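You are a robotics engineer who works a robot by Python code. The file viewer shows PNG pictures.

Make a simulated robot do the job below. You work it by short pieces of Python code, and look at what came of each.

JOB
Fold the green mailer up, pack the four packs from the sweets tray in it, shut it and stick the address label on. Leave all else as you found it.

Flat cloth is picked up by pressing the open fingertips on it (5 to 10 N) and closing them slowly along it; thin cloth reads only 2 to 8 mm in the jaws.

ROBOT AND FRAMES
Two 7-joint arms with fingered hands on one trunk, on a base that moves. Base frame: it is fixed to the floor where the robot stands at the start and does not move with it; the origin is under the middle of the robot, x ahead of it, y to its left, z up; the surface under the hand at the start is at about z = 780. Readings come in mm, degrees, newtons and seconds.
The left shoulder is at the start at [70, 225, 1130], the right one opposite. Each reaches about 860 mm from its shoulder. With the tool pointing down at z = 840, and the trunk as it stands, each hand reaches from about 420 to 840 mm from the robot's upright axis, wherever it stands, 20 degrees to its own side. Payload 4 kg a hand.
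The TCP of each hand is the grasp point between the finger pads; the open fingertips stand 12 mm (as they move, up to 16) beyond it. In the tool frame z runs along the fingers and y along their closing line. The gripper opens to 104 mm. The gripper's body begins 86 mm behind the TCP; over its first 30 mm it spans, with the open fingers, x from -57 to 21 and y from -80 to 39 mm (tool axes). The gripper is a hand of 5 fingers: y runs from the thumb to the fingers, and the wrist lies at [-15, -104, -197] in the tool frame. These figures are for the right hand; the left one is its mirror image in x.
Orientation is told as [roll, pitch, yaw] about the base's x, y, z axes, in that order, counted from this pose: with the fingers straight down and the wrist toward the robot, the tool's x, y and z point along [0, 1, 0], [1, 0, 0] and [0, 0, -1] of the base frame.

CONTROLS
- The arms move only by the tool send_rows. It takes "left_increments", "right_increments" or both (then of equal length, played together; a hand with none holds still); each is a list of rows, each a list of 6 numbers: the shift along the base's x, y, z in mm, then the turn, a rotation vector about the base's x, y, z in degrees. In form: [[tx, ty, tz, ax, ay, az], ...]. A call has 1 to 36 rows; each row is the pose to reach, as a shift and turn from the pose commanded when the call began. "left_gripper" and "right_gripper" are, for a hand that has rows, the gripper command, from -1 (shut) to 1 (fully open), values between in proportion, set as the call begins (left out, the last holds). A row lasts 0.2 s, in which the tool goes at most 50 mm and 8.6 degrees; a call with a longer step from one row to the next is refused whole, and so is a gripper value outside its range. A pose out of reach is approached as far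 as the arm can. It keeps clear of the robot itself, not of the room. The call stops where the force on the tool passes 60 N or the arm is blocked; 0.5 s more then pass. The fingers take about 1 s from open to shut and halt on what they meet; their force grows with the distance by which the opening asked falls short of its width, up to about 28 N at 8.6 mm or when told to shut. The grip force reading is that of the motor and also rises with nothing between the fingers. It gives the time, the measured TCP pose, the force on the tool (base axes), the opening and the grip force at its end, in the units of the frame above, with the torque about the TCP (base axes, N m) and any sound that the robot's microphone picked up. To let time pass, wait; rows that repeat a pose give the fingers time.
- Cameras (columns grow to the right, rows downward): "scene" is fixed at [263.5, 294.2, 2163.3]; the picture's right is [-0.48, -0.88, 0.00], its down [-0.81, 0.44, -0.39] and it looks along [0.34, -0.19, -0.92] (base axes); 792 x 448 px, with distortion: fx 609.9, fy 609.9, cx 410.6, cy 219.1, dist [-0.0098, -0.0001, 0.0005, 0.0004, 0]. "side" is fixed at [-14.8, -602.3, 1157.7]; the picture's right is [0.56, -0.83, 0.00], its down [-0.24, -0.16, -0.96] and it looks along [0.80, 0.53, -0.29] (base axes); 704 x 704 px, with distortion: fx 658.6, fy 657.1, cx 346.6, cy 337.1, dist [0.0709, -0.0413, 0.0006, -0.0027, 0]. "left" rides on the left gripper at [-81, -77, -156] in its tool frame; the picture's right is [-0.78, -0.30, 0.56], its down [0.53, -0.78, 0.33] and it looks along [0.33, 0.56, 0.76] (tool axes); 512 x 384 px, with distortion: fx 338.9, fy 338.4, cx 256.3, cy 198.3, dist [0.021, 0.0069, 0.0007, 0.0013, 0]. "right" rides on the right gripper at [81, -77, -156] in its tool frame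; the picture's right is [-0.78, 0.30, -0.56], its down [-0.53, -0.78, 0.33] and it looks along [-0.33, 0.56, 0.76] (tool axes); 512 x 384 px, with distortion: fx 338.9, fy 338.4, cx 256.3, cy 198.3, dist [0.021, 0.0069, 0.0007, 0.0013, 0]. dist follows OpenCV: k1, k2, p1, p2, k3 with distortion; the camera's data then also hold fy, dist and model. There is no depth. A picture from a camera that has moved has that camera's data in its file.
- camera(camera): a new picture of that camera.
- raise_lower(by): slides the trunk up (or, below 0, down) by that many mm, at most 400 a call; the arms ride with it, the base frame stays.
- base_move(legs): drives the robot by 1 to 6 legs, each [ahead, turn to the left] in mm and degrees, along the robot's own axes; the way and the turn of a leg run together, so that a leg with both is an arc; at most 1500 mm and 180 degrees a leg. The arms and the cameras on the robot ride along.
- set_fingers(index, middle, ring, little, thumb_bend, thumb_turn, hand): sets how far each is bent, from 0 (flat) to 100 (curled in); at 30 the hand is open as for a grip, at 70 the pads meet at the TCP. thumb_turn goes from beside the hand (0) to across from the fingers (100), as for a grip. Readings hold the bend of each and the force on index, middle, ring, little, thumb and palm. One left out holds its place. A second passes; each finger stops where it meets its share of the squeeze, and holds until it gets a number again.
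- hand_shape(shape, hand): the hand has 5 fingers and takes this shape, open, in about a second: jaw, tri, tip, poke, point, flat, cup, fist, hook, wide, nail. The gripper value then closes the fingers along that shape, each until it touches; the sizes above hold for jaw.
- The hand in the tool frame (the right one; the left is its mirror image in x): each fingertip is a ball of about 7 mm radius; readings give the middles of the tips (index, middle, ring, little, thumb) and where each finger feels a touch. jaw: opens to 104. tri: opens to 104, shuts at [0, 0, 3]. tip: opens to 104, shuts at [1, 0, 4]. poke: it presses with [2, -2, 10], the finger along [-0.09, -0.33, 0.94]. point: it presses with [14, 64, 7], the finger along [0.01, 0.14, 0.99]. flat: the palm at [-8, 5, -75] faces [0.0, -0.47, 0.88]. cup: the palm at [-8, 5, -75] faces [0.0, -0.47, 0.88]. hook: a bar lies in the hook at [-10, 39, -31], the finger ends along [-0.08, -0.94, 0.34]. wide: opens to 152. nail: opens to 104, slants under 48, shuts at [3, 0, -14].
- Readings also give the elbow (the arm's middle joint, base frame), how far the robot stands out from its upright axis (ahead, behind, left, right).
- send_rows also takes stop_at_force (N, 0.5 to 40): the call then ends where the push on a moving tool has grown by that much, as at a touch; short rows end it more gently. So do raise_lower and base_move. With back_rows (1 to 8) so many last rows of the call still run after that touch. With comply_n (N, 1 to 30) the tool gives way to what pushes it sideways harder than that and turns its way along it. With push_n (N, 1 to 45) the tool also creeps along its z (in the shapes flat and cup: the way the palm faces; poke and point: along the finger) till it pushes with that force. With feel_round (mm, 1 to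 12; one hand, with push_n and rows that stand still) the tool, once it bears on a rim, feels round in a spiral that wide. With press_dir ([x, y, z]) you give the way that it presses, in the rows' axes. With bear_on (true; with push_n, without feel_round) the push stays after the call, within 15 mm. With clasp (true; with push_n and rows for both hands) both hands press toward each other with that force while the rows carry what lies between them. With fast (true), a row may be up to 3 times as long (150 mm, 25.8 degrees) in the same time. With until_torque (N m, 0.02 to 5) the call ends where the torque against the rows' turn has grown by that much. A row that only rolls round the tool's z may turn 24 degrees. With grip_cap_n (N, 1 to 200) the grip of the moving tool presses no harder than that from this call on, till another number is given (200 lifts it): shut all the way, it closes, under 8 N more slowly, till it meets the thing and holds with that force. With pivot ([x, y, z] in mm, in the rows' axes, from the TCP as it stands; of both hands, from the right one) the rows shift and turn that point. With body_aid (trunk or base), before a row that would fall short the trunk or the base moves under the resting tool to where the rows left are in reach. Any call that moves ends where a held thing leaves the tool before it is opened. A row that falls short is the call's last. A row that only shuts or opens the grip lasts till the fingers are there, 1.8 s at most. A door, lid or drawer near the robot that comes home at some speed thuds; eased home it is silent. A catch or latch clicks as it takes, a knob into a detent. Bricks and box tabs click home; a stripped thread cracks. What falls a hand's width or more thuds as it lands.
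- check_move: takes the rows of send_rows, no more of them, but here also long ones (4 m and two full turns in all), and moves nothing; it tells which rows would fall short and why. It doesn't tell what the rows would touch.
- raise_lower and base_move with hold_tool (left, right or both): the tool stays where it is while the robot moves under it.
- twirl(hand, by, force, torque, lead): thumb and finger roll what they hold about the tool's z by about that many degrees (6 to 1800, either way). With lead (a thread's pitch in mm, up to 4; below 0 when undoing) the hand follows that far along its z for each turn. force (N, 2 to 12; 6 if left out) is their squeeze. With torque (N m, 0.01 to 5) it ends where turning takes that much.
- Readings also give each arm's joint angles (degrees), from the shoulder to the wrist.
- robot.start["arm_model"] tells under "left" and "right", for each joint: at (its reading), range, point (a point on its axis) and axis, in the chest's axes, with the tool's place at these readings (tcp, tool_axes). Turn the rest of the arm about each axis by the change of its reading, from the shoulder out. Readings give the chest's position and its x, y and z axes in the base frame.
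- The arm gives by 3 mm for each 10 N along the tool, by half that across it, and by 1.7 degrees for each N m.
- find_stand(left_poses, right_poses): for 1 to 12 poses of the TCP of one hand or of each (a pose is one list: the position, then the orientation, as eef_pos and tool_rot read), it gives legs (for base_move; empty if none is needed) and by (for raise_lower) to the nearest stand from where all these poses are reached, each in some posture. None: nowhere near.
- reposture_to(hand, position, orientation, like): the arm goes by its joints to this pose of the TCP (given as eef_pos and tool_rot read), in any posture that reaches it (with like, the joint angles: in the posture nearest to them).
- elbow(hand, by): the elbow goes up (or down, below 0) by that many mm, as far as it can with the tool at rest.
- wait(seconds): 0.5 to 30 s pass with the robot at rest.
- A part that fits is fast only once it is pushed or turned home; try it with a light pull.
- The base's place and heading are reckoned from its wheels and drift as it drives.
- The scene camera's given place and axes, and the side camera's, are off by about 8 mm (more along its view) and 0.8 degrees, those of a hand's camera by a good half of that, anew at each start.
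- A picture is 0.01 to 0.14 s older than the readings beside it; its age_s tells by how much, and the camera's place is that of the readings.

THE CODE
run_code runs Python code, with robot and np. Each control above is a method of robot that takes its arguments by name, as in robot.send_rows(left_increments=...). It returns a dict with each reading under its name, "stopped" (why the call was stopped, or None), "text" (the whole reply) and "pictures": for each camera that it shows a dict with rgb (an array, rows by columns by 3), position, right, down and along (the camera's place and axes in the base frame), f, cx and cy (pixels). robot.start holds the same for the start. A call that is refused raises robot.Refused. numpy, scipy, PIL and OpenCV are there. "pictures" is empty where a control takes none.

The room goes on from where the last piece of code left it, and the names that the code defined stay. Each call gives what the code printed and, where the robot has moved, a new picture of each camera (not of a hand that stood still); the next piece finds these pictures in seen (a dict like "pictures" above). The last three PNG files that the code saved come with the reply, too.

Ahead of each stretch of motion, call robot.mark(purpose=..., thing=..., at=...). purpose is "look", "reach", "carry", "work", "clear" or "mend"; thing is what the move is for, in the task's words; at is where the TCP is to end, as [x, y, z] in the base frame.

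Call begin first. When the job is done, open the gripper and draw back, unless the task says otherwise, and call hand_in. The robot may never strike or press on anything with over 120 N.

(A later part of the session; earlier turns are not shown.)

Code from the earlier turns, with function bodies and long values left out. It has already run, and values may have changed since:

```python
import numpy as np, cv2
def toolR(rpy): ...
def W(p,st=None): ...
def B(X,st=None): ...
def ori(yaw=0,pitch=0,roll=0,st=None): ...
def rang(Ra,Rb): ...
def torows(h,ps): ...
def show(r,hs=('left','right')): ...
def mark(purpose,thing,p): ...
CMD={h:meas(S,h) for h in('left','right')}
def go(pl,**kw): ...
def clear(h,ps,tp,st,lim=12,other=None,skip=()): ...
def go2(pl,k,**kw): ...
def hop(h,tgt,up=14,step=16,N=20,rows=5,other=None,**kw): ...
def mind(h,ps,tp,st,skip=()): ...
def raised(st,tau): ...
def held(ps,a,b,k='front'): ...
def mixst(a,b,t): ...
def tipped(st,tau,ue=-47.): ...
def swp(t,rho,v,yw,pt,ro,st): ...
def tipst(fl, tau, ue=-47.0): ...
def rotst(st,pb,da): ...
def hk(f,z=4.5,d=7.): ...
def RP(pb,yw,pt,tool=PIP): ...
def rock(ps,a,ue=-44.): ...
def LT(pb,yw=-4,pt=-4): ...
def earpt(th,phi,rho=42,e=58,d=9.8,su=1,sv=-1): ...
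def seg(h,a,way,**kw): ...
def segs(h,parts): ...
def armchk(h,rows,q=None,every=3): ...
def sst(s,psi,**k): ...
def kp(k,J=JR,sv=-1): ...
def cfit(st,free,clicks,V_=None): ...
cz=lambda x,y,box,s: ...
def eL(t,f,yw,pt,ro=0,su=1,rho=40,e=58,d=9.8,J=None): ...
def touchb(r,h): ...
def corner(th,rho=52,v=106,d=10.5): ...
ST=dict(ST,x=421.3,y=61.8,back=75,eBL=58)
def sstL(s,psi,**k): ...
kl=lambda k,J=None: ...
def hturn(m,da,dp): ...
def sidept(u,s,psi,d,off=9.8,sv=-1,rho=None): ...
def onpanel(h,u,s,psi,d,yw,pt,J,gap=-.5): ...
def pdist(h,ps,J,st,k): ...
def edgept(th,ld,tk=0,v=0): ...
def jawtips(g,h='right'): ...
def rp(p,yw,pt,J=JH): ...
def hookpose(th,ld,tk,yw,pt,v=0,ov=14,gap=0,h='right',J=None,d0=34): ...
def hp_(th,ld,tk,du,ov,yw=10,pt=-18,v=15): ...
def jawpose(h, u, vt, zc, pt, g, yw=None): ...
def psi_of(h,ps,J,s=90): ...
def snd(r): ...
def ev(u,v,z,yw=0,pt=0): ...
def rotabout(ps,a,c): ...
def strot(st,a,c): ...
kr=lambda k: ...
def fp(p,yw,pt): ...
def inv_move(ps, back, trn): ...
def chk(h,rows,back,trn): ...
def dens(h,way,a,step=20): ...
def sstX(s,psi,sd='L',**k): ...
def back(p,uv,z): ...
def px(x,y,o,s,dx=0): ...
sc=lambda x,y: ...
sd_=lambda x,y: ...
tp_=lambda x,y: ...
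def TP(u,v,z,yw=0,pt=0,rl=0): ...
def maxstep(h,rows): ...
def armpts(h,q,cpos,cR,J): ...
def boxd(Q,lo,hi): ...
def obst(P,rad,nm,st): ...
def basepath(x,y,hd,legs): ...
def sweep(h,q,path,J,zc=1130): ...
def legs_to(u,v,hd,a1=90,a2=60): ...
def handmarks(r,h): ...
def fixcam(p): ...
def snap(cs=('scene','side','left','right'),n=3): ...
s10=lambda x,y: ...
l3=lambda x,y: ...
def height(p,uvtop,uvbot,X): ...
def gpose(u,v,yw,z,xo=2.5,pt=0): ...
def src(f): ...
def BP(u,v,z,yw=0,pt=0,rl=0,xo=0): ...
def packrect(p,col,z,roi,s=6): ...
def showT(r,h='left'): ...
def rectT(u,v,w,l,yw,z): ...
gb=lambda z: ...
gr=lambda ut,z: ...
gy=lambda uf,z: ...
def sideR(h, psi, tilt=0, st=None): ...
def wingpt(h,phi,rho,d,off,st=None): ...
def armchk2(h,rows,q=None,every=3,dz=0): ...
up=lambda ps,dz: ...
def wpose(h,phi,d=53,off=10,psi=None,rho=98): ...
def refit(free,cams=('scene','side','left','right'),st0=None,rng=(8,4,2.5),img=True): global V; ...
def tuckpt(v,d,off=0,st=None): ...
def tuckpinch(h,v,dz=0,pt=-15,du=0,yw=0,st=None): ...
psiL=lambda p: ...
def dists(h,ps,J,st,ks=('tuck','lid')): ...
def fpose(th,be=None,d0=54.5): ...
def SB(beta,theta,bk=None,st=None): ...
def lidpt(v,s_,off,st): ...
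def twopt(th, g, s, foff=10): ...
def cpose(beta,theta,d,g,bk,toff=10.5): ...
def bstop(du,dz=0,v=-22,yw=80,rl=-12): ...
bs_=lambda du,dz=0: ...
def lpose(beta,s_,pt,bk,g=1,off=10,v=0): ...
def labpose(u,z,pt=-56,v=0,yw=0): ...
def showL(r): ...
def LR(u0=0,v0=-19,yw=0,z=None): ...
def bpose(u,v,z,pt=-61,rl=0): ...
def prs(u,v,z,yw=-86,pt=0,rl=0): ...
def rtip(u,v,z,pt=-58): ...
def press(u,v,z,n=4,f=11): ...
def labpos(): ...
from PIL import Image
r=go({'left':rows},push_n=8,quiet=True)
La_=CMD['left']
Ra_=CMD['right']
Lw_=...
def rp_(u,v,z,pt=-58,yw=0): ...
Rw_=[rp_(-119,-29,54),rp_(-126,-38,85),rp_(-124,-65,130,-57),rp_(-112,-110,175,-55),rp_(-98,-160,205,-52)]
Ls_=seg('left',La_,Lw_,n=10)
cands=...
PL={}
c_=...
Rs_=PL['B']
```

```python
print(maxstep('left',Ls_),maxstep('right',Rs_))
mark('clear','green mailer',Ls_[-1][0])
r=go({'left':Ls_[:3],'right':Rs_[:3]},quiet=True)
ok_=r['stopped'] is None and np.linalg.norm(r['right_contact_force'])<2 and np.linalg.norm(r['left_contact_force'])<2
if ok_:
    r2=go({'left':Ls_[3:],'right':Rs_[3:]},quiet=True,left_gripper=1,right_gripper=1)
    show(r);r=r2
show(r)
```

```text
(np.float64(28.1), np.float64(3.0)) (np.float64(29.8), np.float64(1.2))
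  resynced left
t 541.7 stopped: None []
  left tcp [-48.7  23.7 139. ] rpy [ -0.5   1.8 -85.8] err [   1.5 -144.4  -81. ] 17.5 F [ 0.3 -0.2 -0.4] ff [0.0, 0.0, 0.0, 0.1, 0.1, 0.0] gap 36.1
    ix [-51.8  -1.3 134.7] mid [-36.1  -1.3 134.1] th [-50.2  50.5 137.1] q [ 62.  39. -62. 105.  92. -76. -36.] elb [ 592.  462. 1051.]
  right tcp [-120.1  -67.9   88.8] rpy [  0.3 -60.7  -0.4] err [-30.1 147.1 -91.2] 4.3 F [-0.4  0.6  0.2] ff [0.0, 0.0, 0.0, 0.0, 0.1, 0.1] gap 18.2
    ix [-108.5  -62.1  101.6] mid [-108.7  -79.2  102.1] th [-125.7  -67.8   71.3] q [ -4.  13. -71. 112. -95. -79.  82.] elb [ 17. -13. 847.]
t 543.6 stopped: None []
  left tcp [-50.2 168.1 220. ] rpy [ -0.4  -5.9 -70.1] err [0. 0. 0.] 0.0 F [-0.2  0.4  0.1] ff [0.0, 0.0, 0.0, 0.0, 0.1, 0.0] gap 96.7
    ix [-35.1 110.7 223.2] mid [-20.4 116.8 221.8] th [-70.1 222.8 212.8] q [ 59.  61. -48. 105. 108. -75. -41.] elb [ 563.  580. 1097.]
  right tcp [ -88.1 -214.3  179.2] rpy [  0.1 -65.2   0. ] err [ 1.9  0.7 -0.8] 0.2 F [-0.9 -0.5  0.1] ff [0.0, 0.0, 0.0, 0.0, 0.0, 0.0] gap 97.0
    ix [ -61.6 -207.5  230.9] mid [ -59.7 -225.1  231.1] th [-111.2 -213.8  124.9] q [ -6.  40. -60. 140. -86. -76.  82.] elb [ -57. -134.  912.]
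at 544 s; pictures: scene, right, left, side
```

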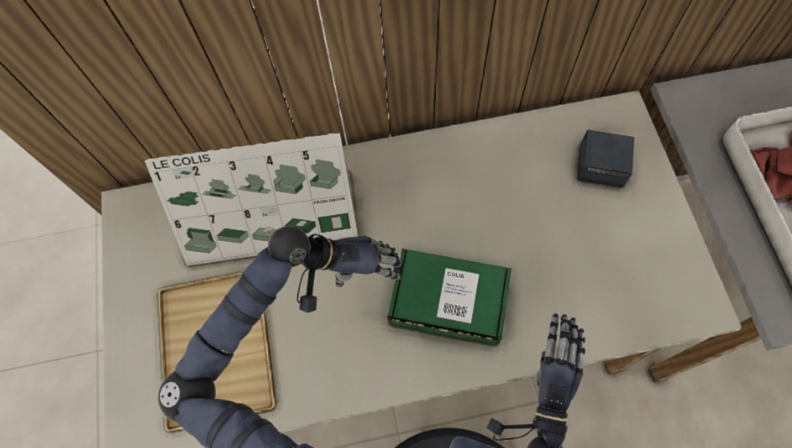

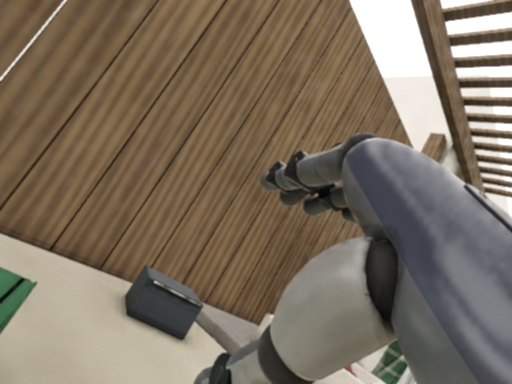

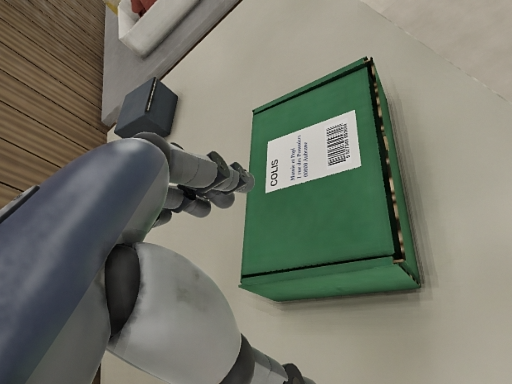

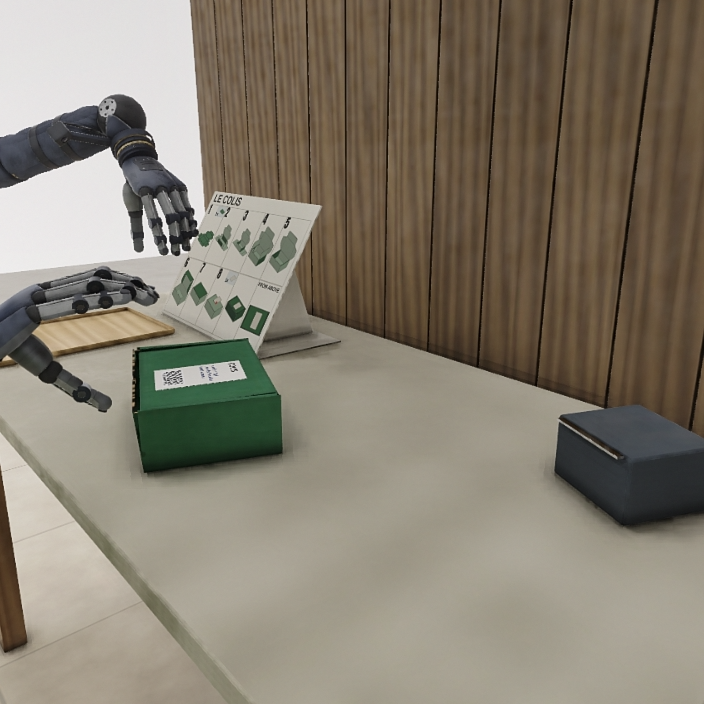

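```python
Va_=snap(('scene','side','left'),3)
robot.wait(seconds=4)
Vb_=snap(('scene','side','left'),3)
def cr_(a,box,s): 
    I=Image.fromarray(np.asarray(a).astype(np.uint8)).crop(box);return I.resize((int(I.width*s),int(I.height*s)),Image.LANCZOS)
def hs_(ims):
    H=max(i.height for i in ims);o=Image.new('RGB',(sum(i.width for i in ims),H));x=0
    for i in ims:o.paste(i,(x,0));x+=i.width
    return o
hs_([cr_(Vb_['left']['rgb'],(220,40,440,320),3.5),cr_(Vb_['side']['rgb'],(115,320,305,490),4.5)]).save('fin1.png')
hs_([cr_(robot.start['pictures']['scene']['rgb'],(0,0,792,448),1.1),cr_(Vb_['scene']['rgb'],(0,0,792,448),1.1)]).save('fin2.png')
hs_([cr_(robot.start['pictures']['side']['rgb'],(0,0,704,704),1.1),cr_(Vb_['side']['rgb'],(0,0,704,704),1.1)]).save('fin3.png')
for c_,bx_ in (('left',(240,50,430,305)),('side',(130,335,290,475)),('scene',(400,245,515,350))):
    a_=Va_[c_]['rgb'].astype(float)[bx_[1]:bx_[3],bx_[0]:bx_[2]];b_=Vb_[c_]['rgb'].astype(float)[bx_[1]:bx_[3],bx_[0]:bx_[2]]
    print(c_,np.abs(a_-b_).mean().round(2),np.percentile(np.abs(a_-b_).mean(2),99.5).round(1))
```

```text
left 1.75 4.3
side 0.49 1.7
scene 0.49 1.7
at 561 s; pictures: scene, side, fin1.png, fin2.png, fin3.png
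```

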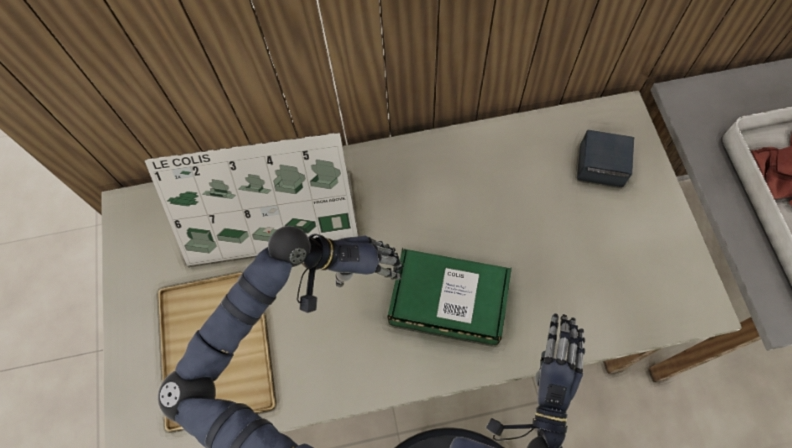

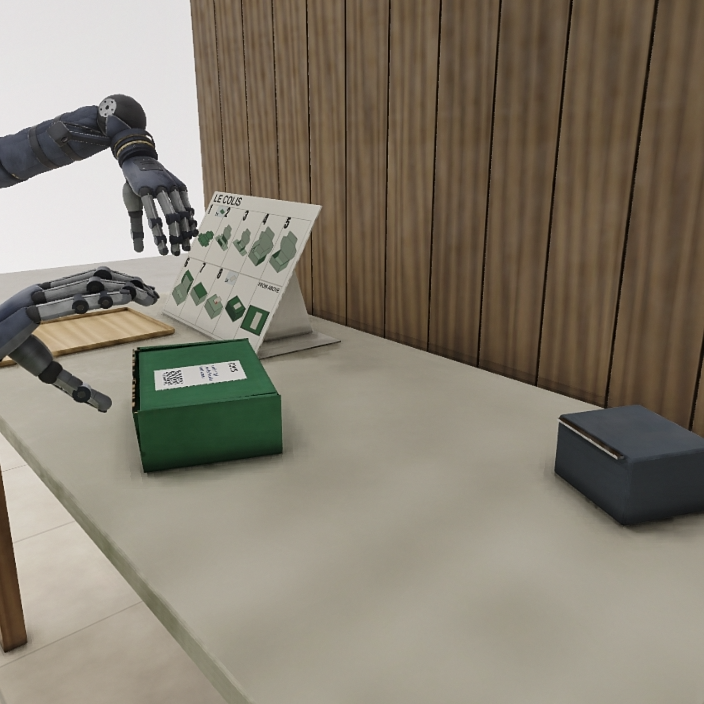

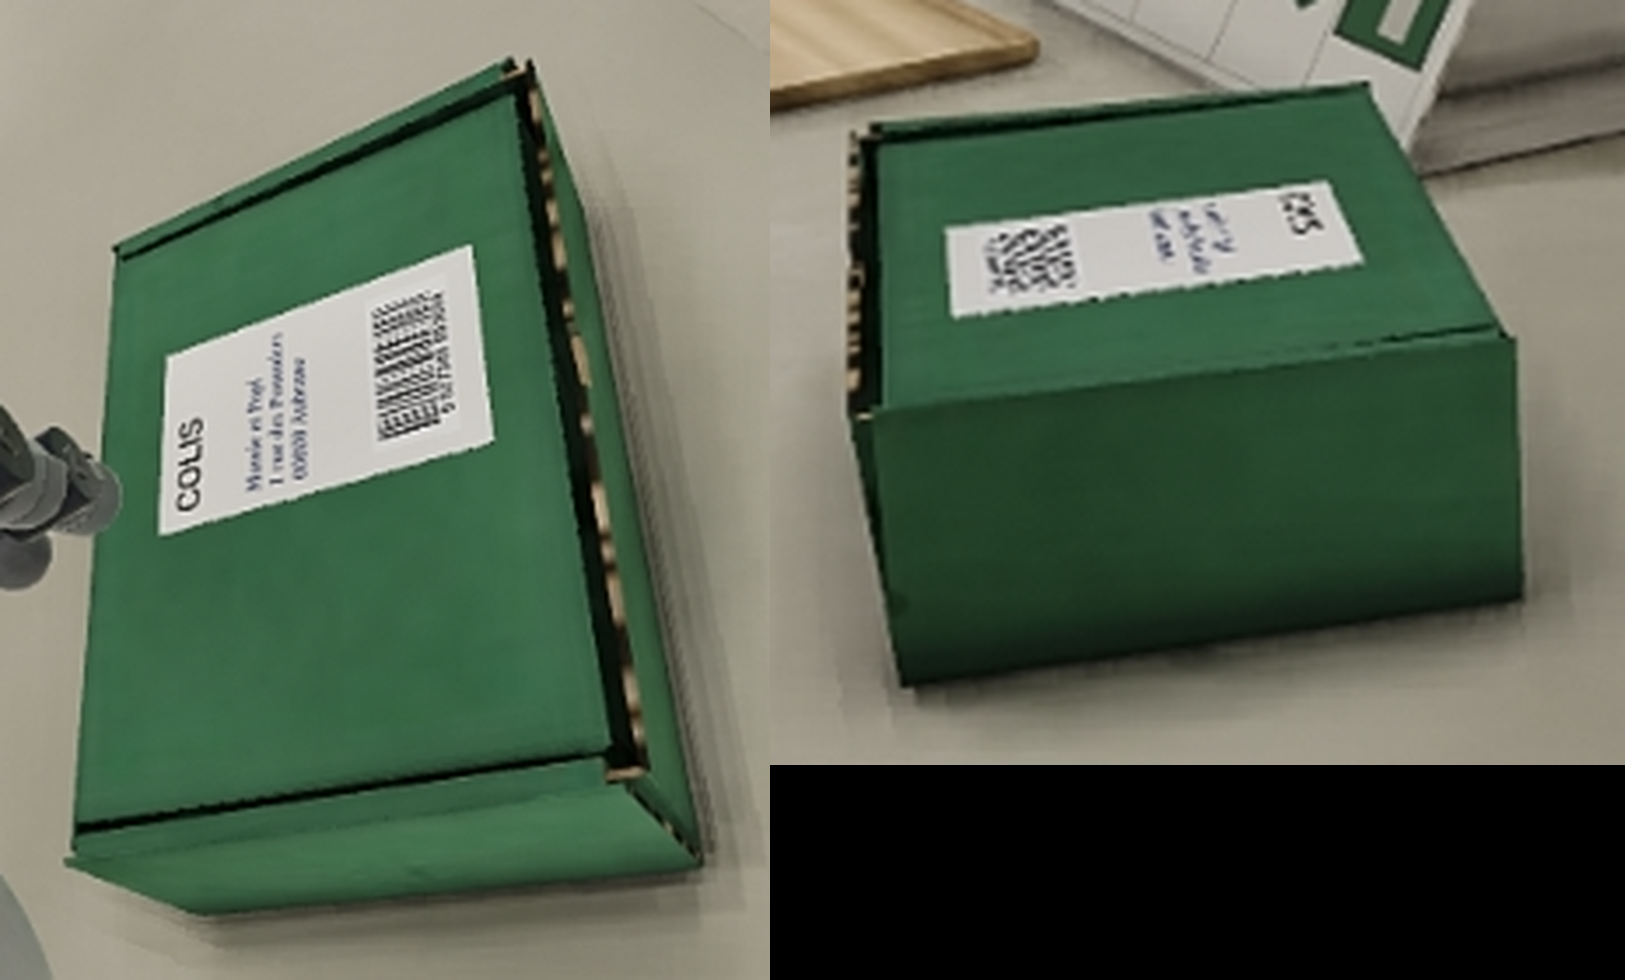

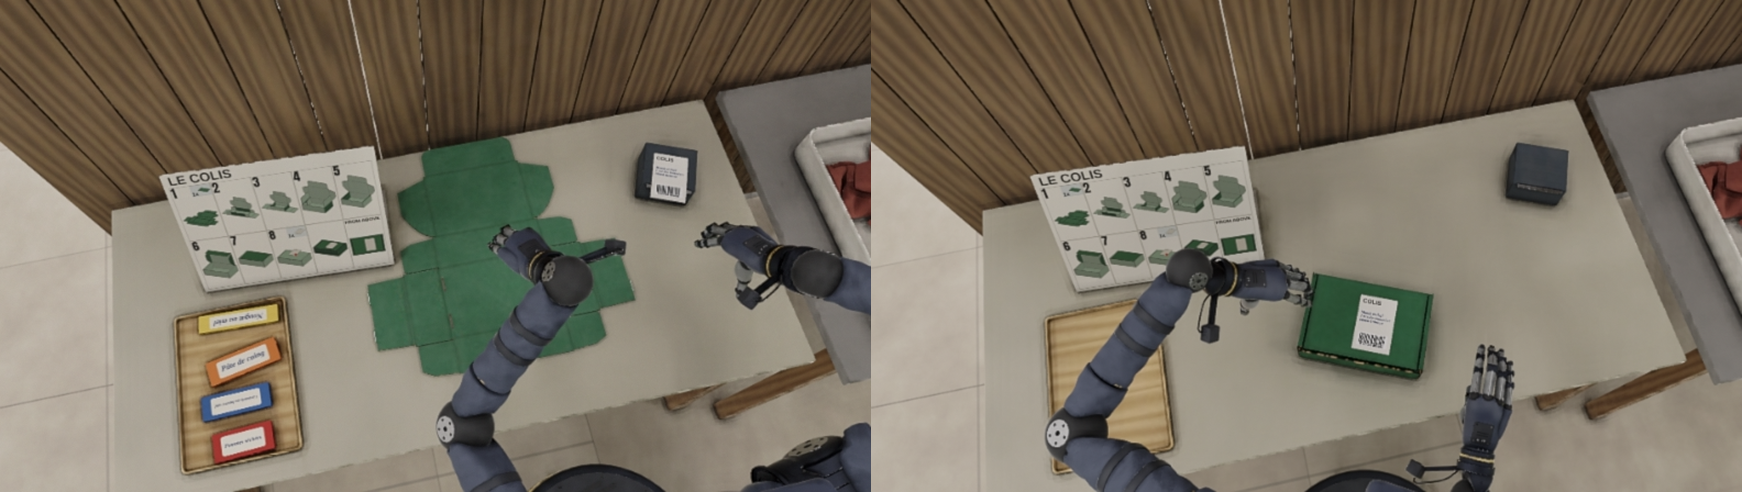

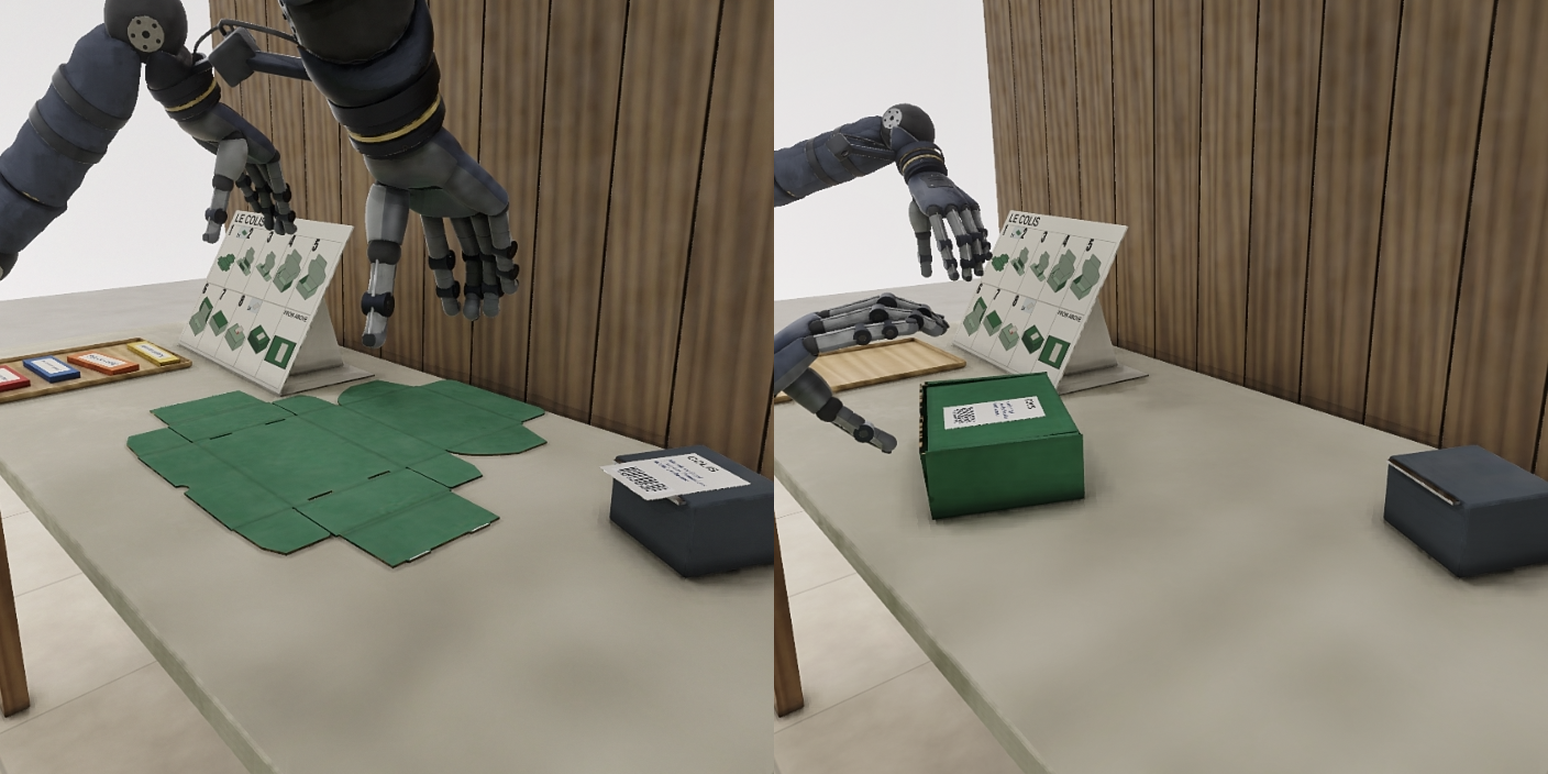

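Request:
hand_in()

```text
Handed in.
```

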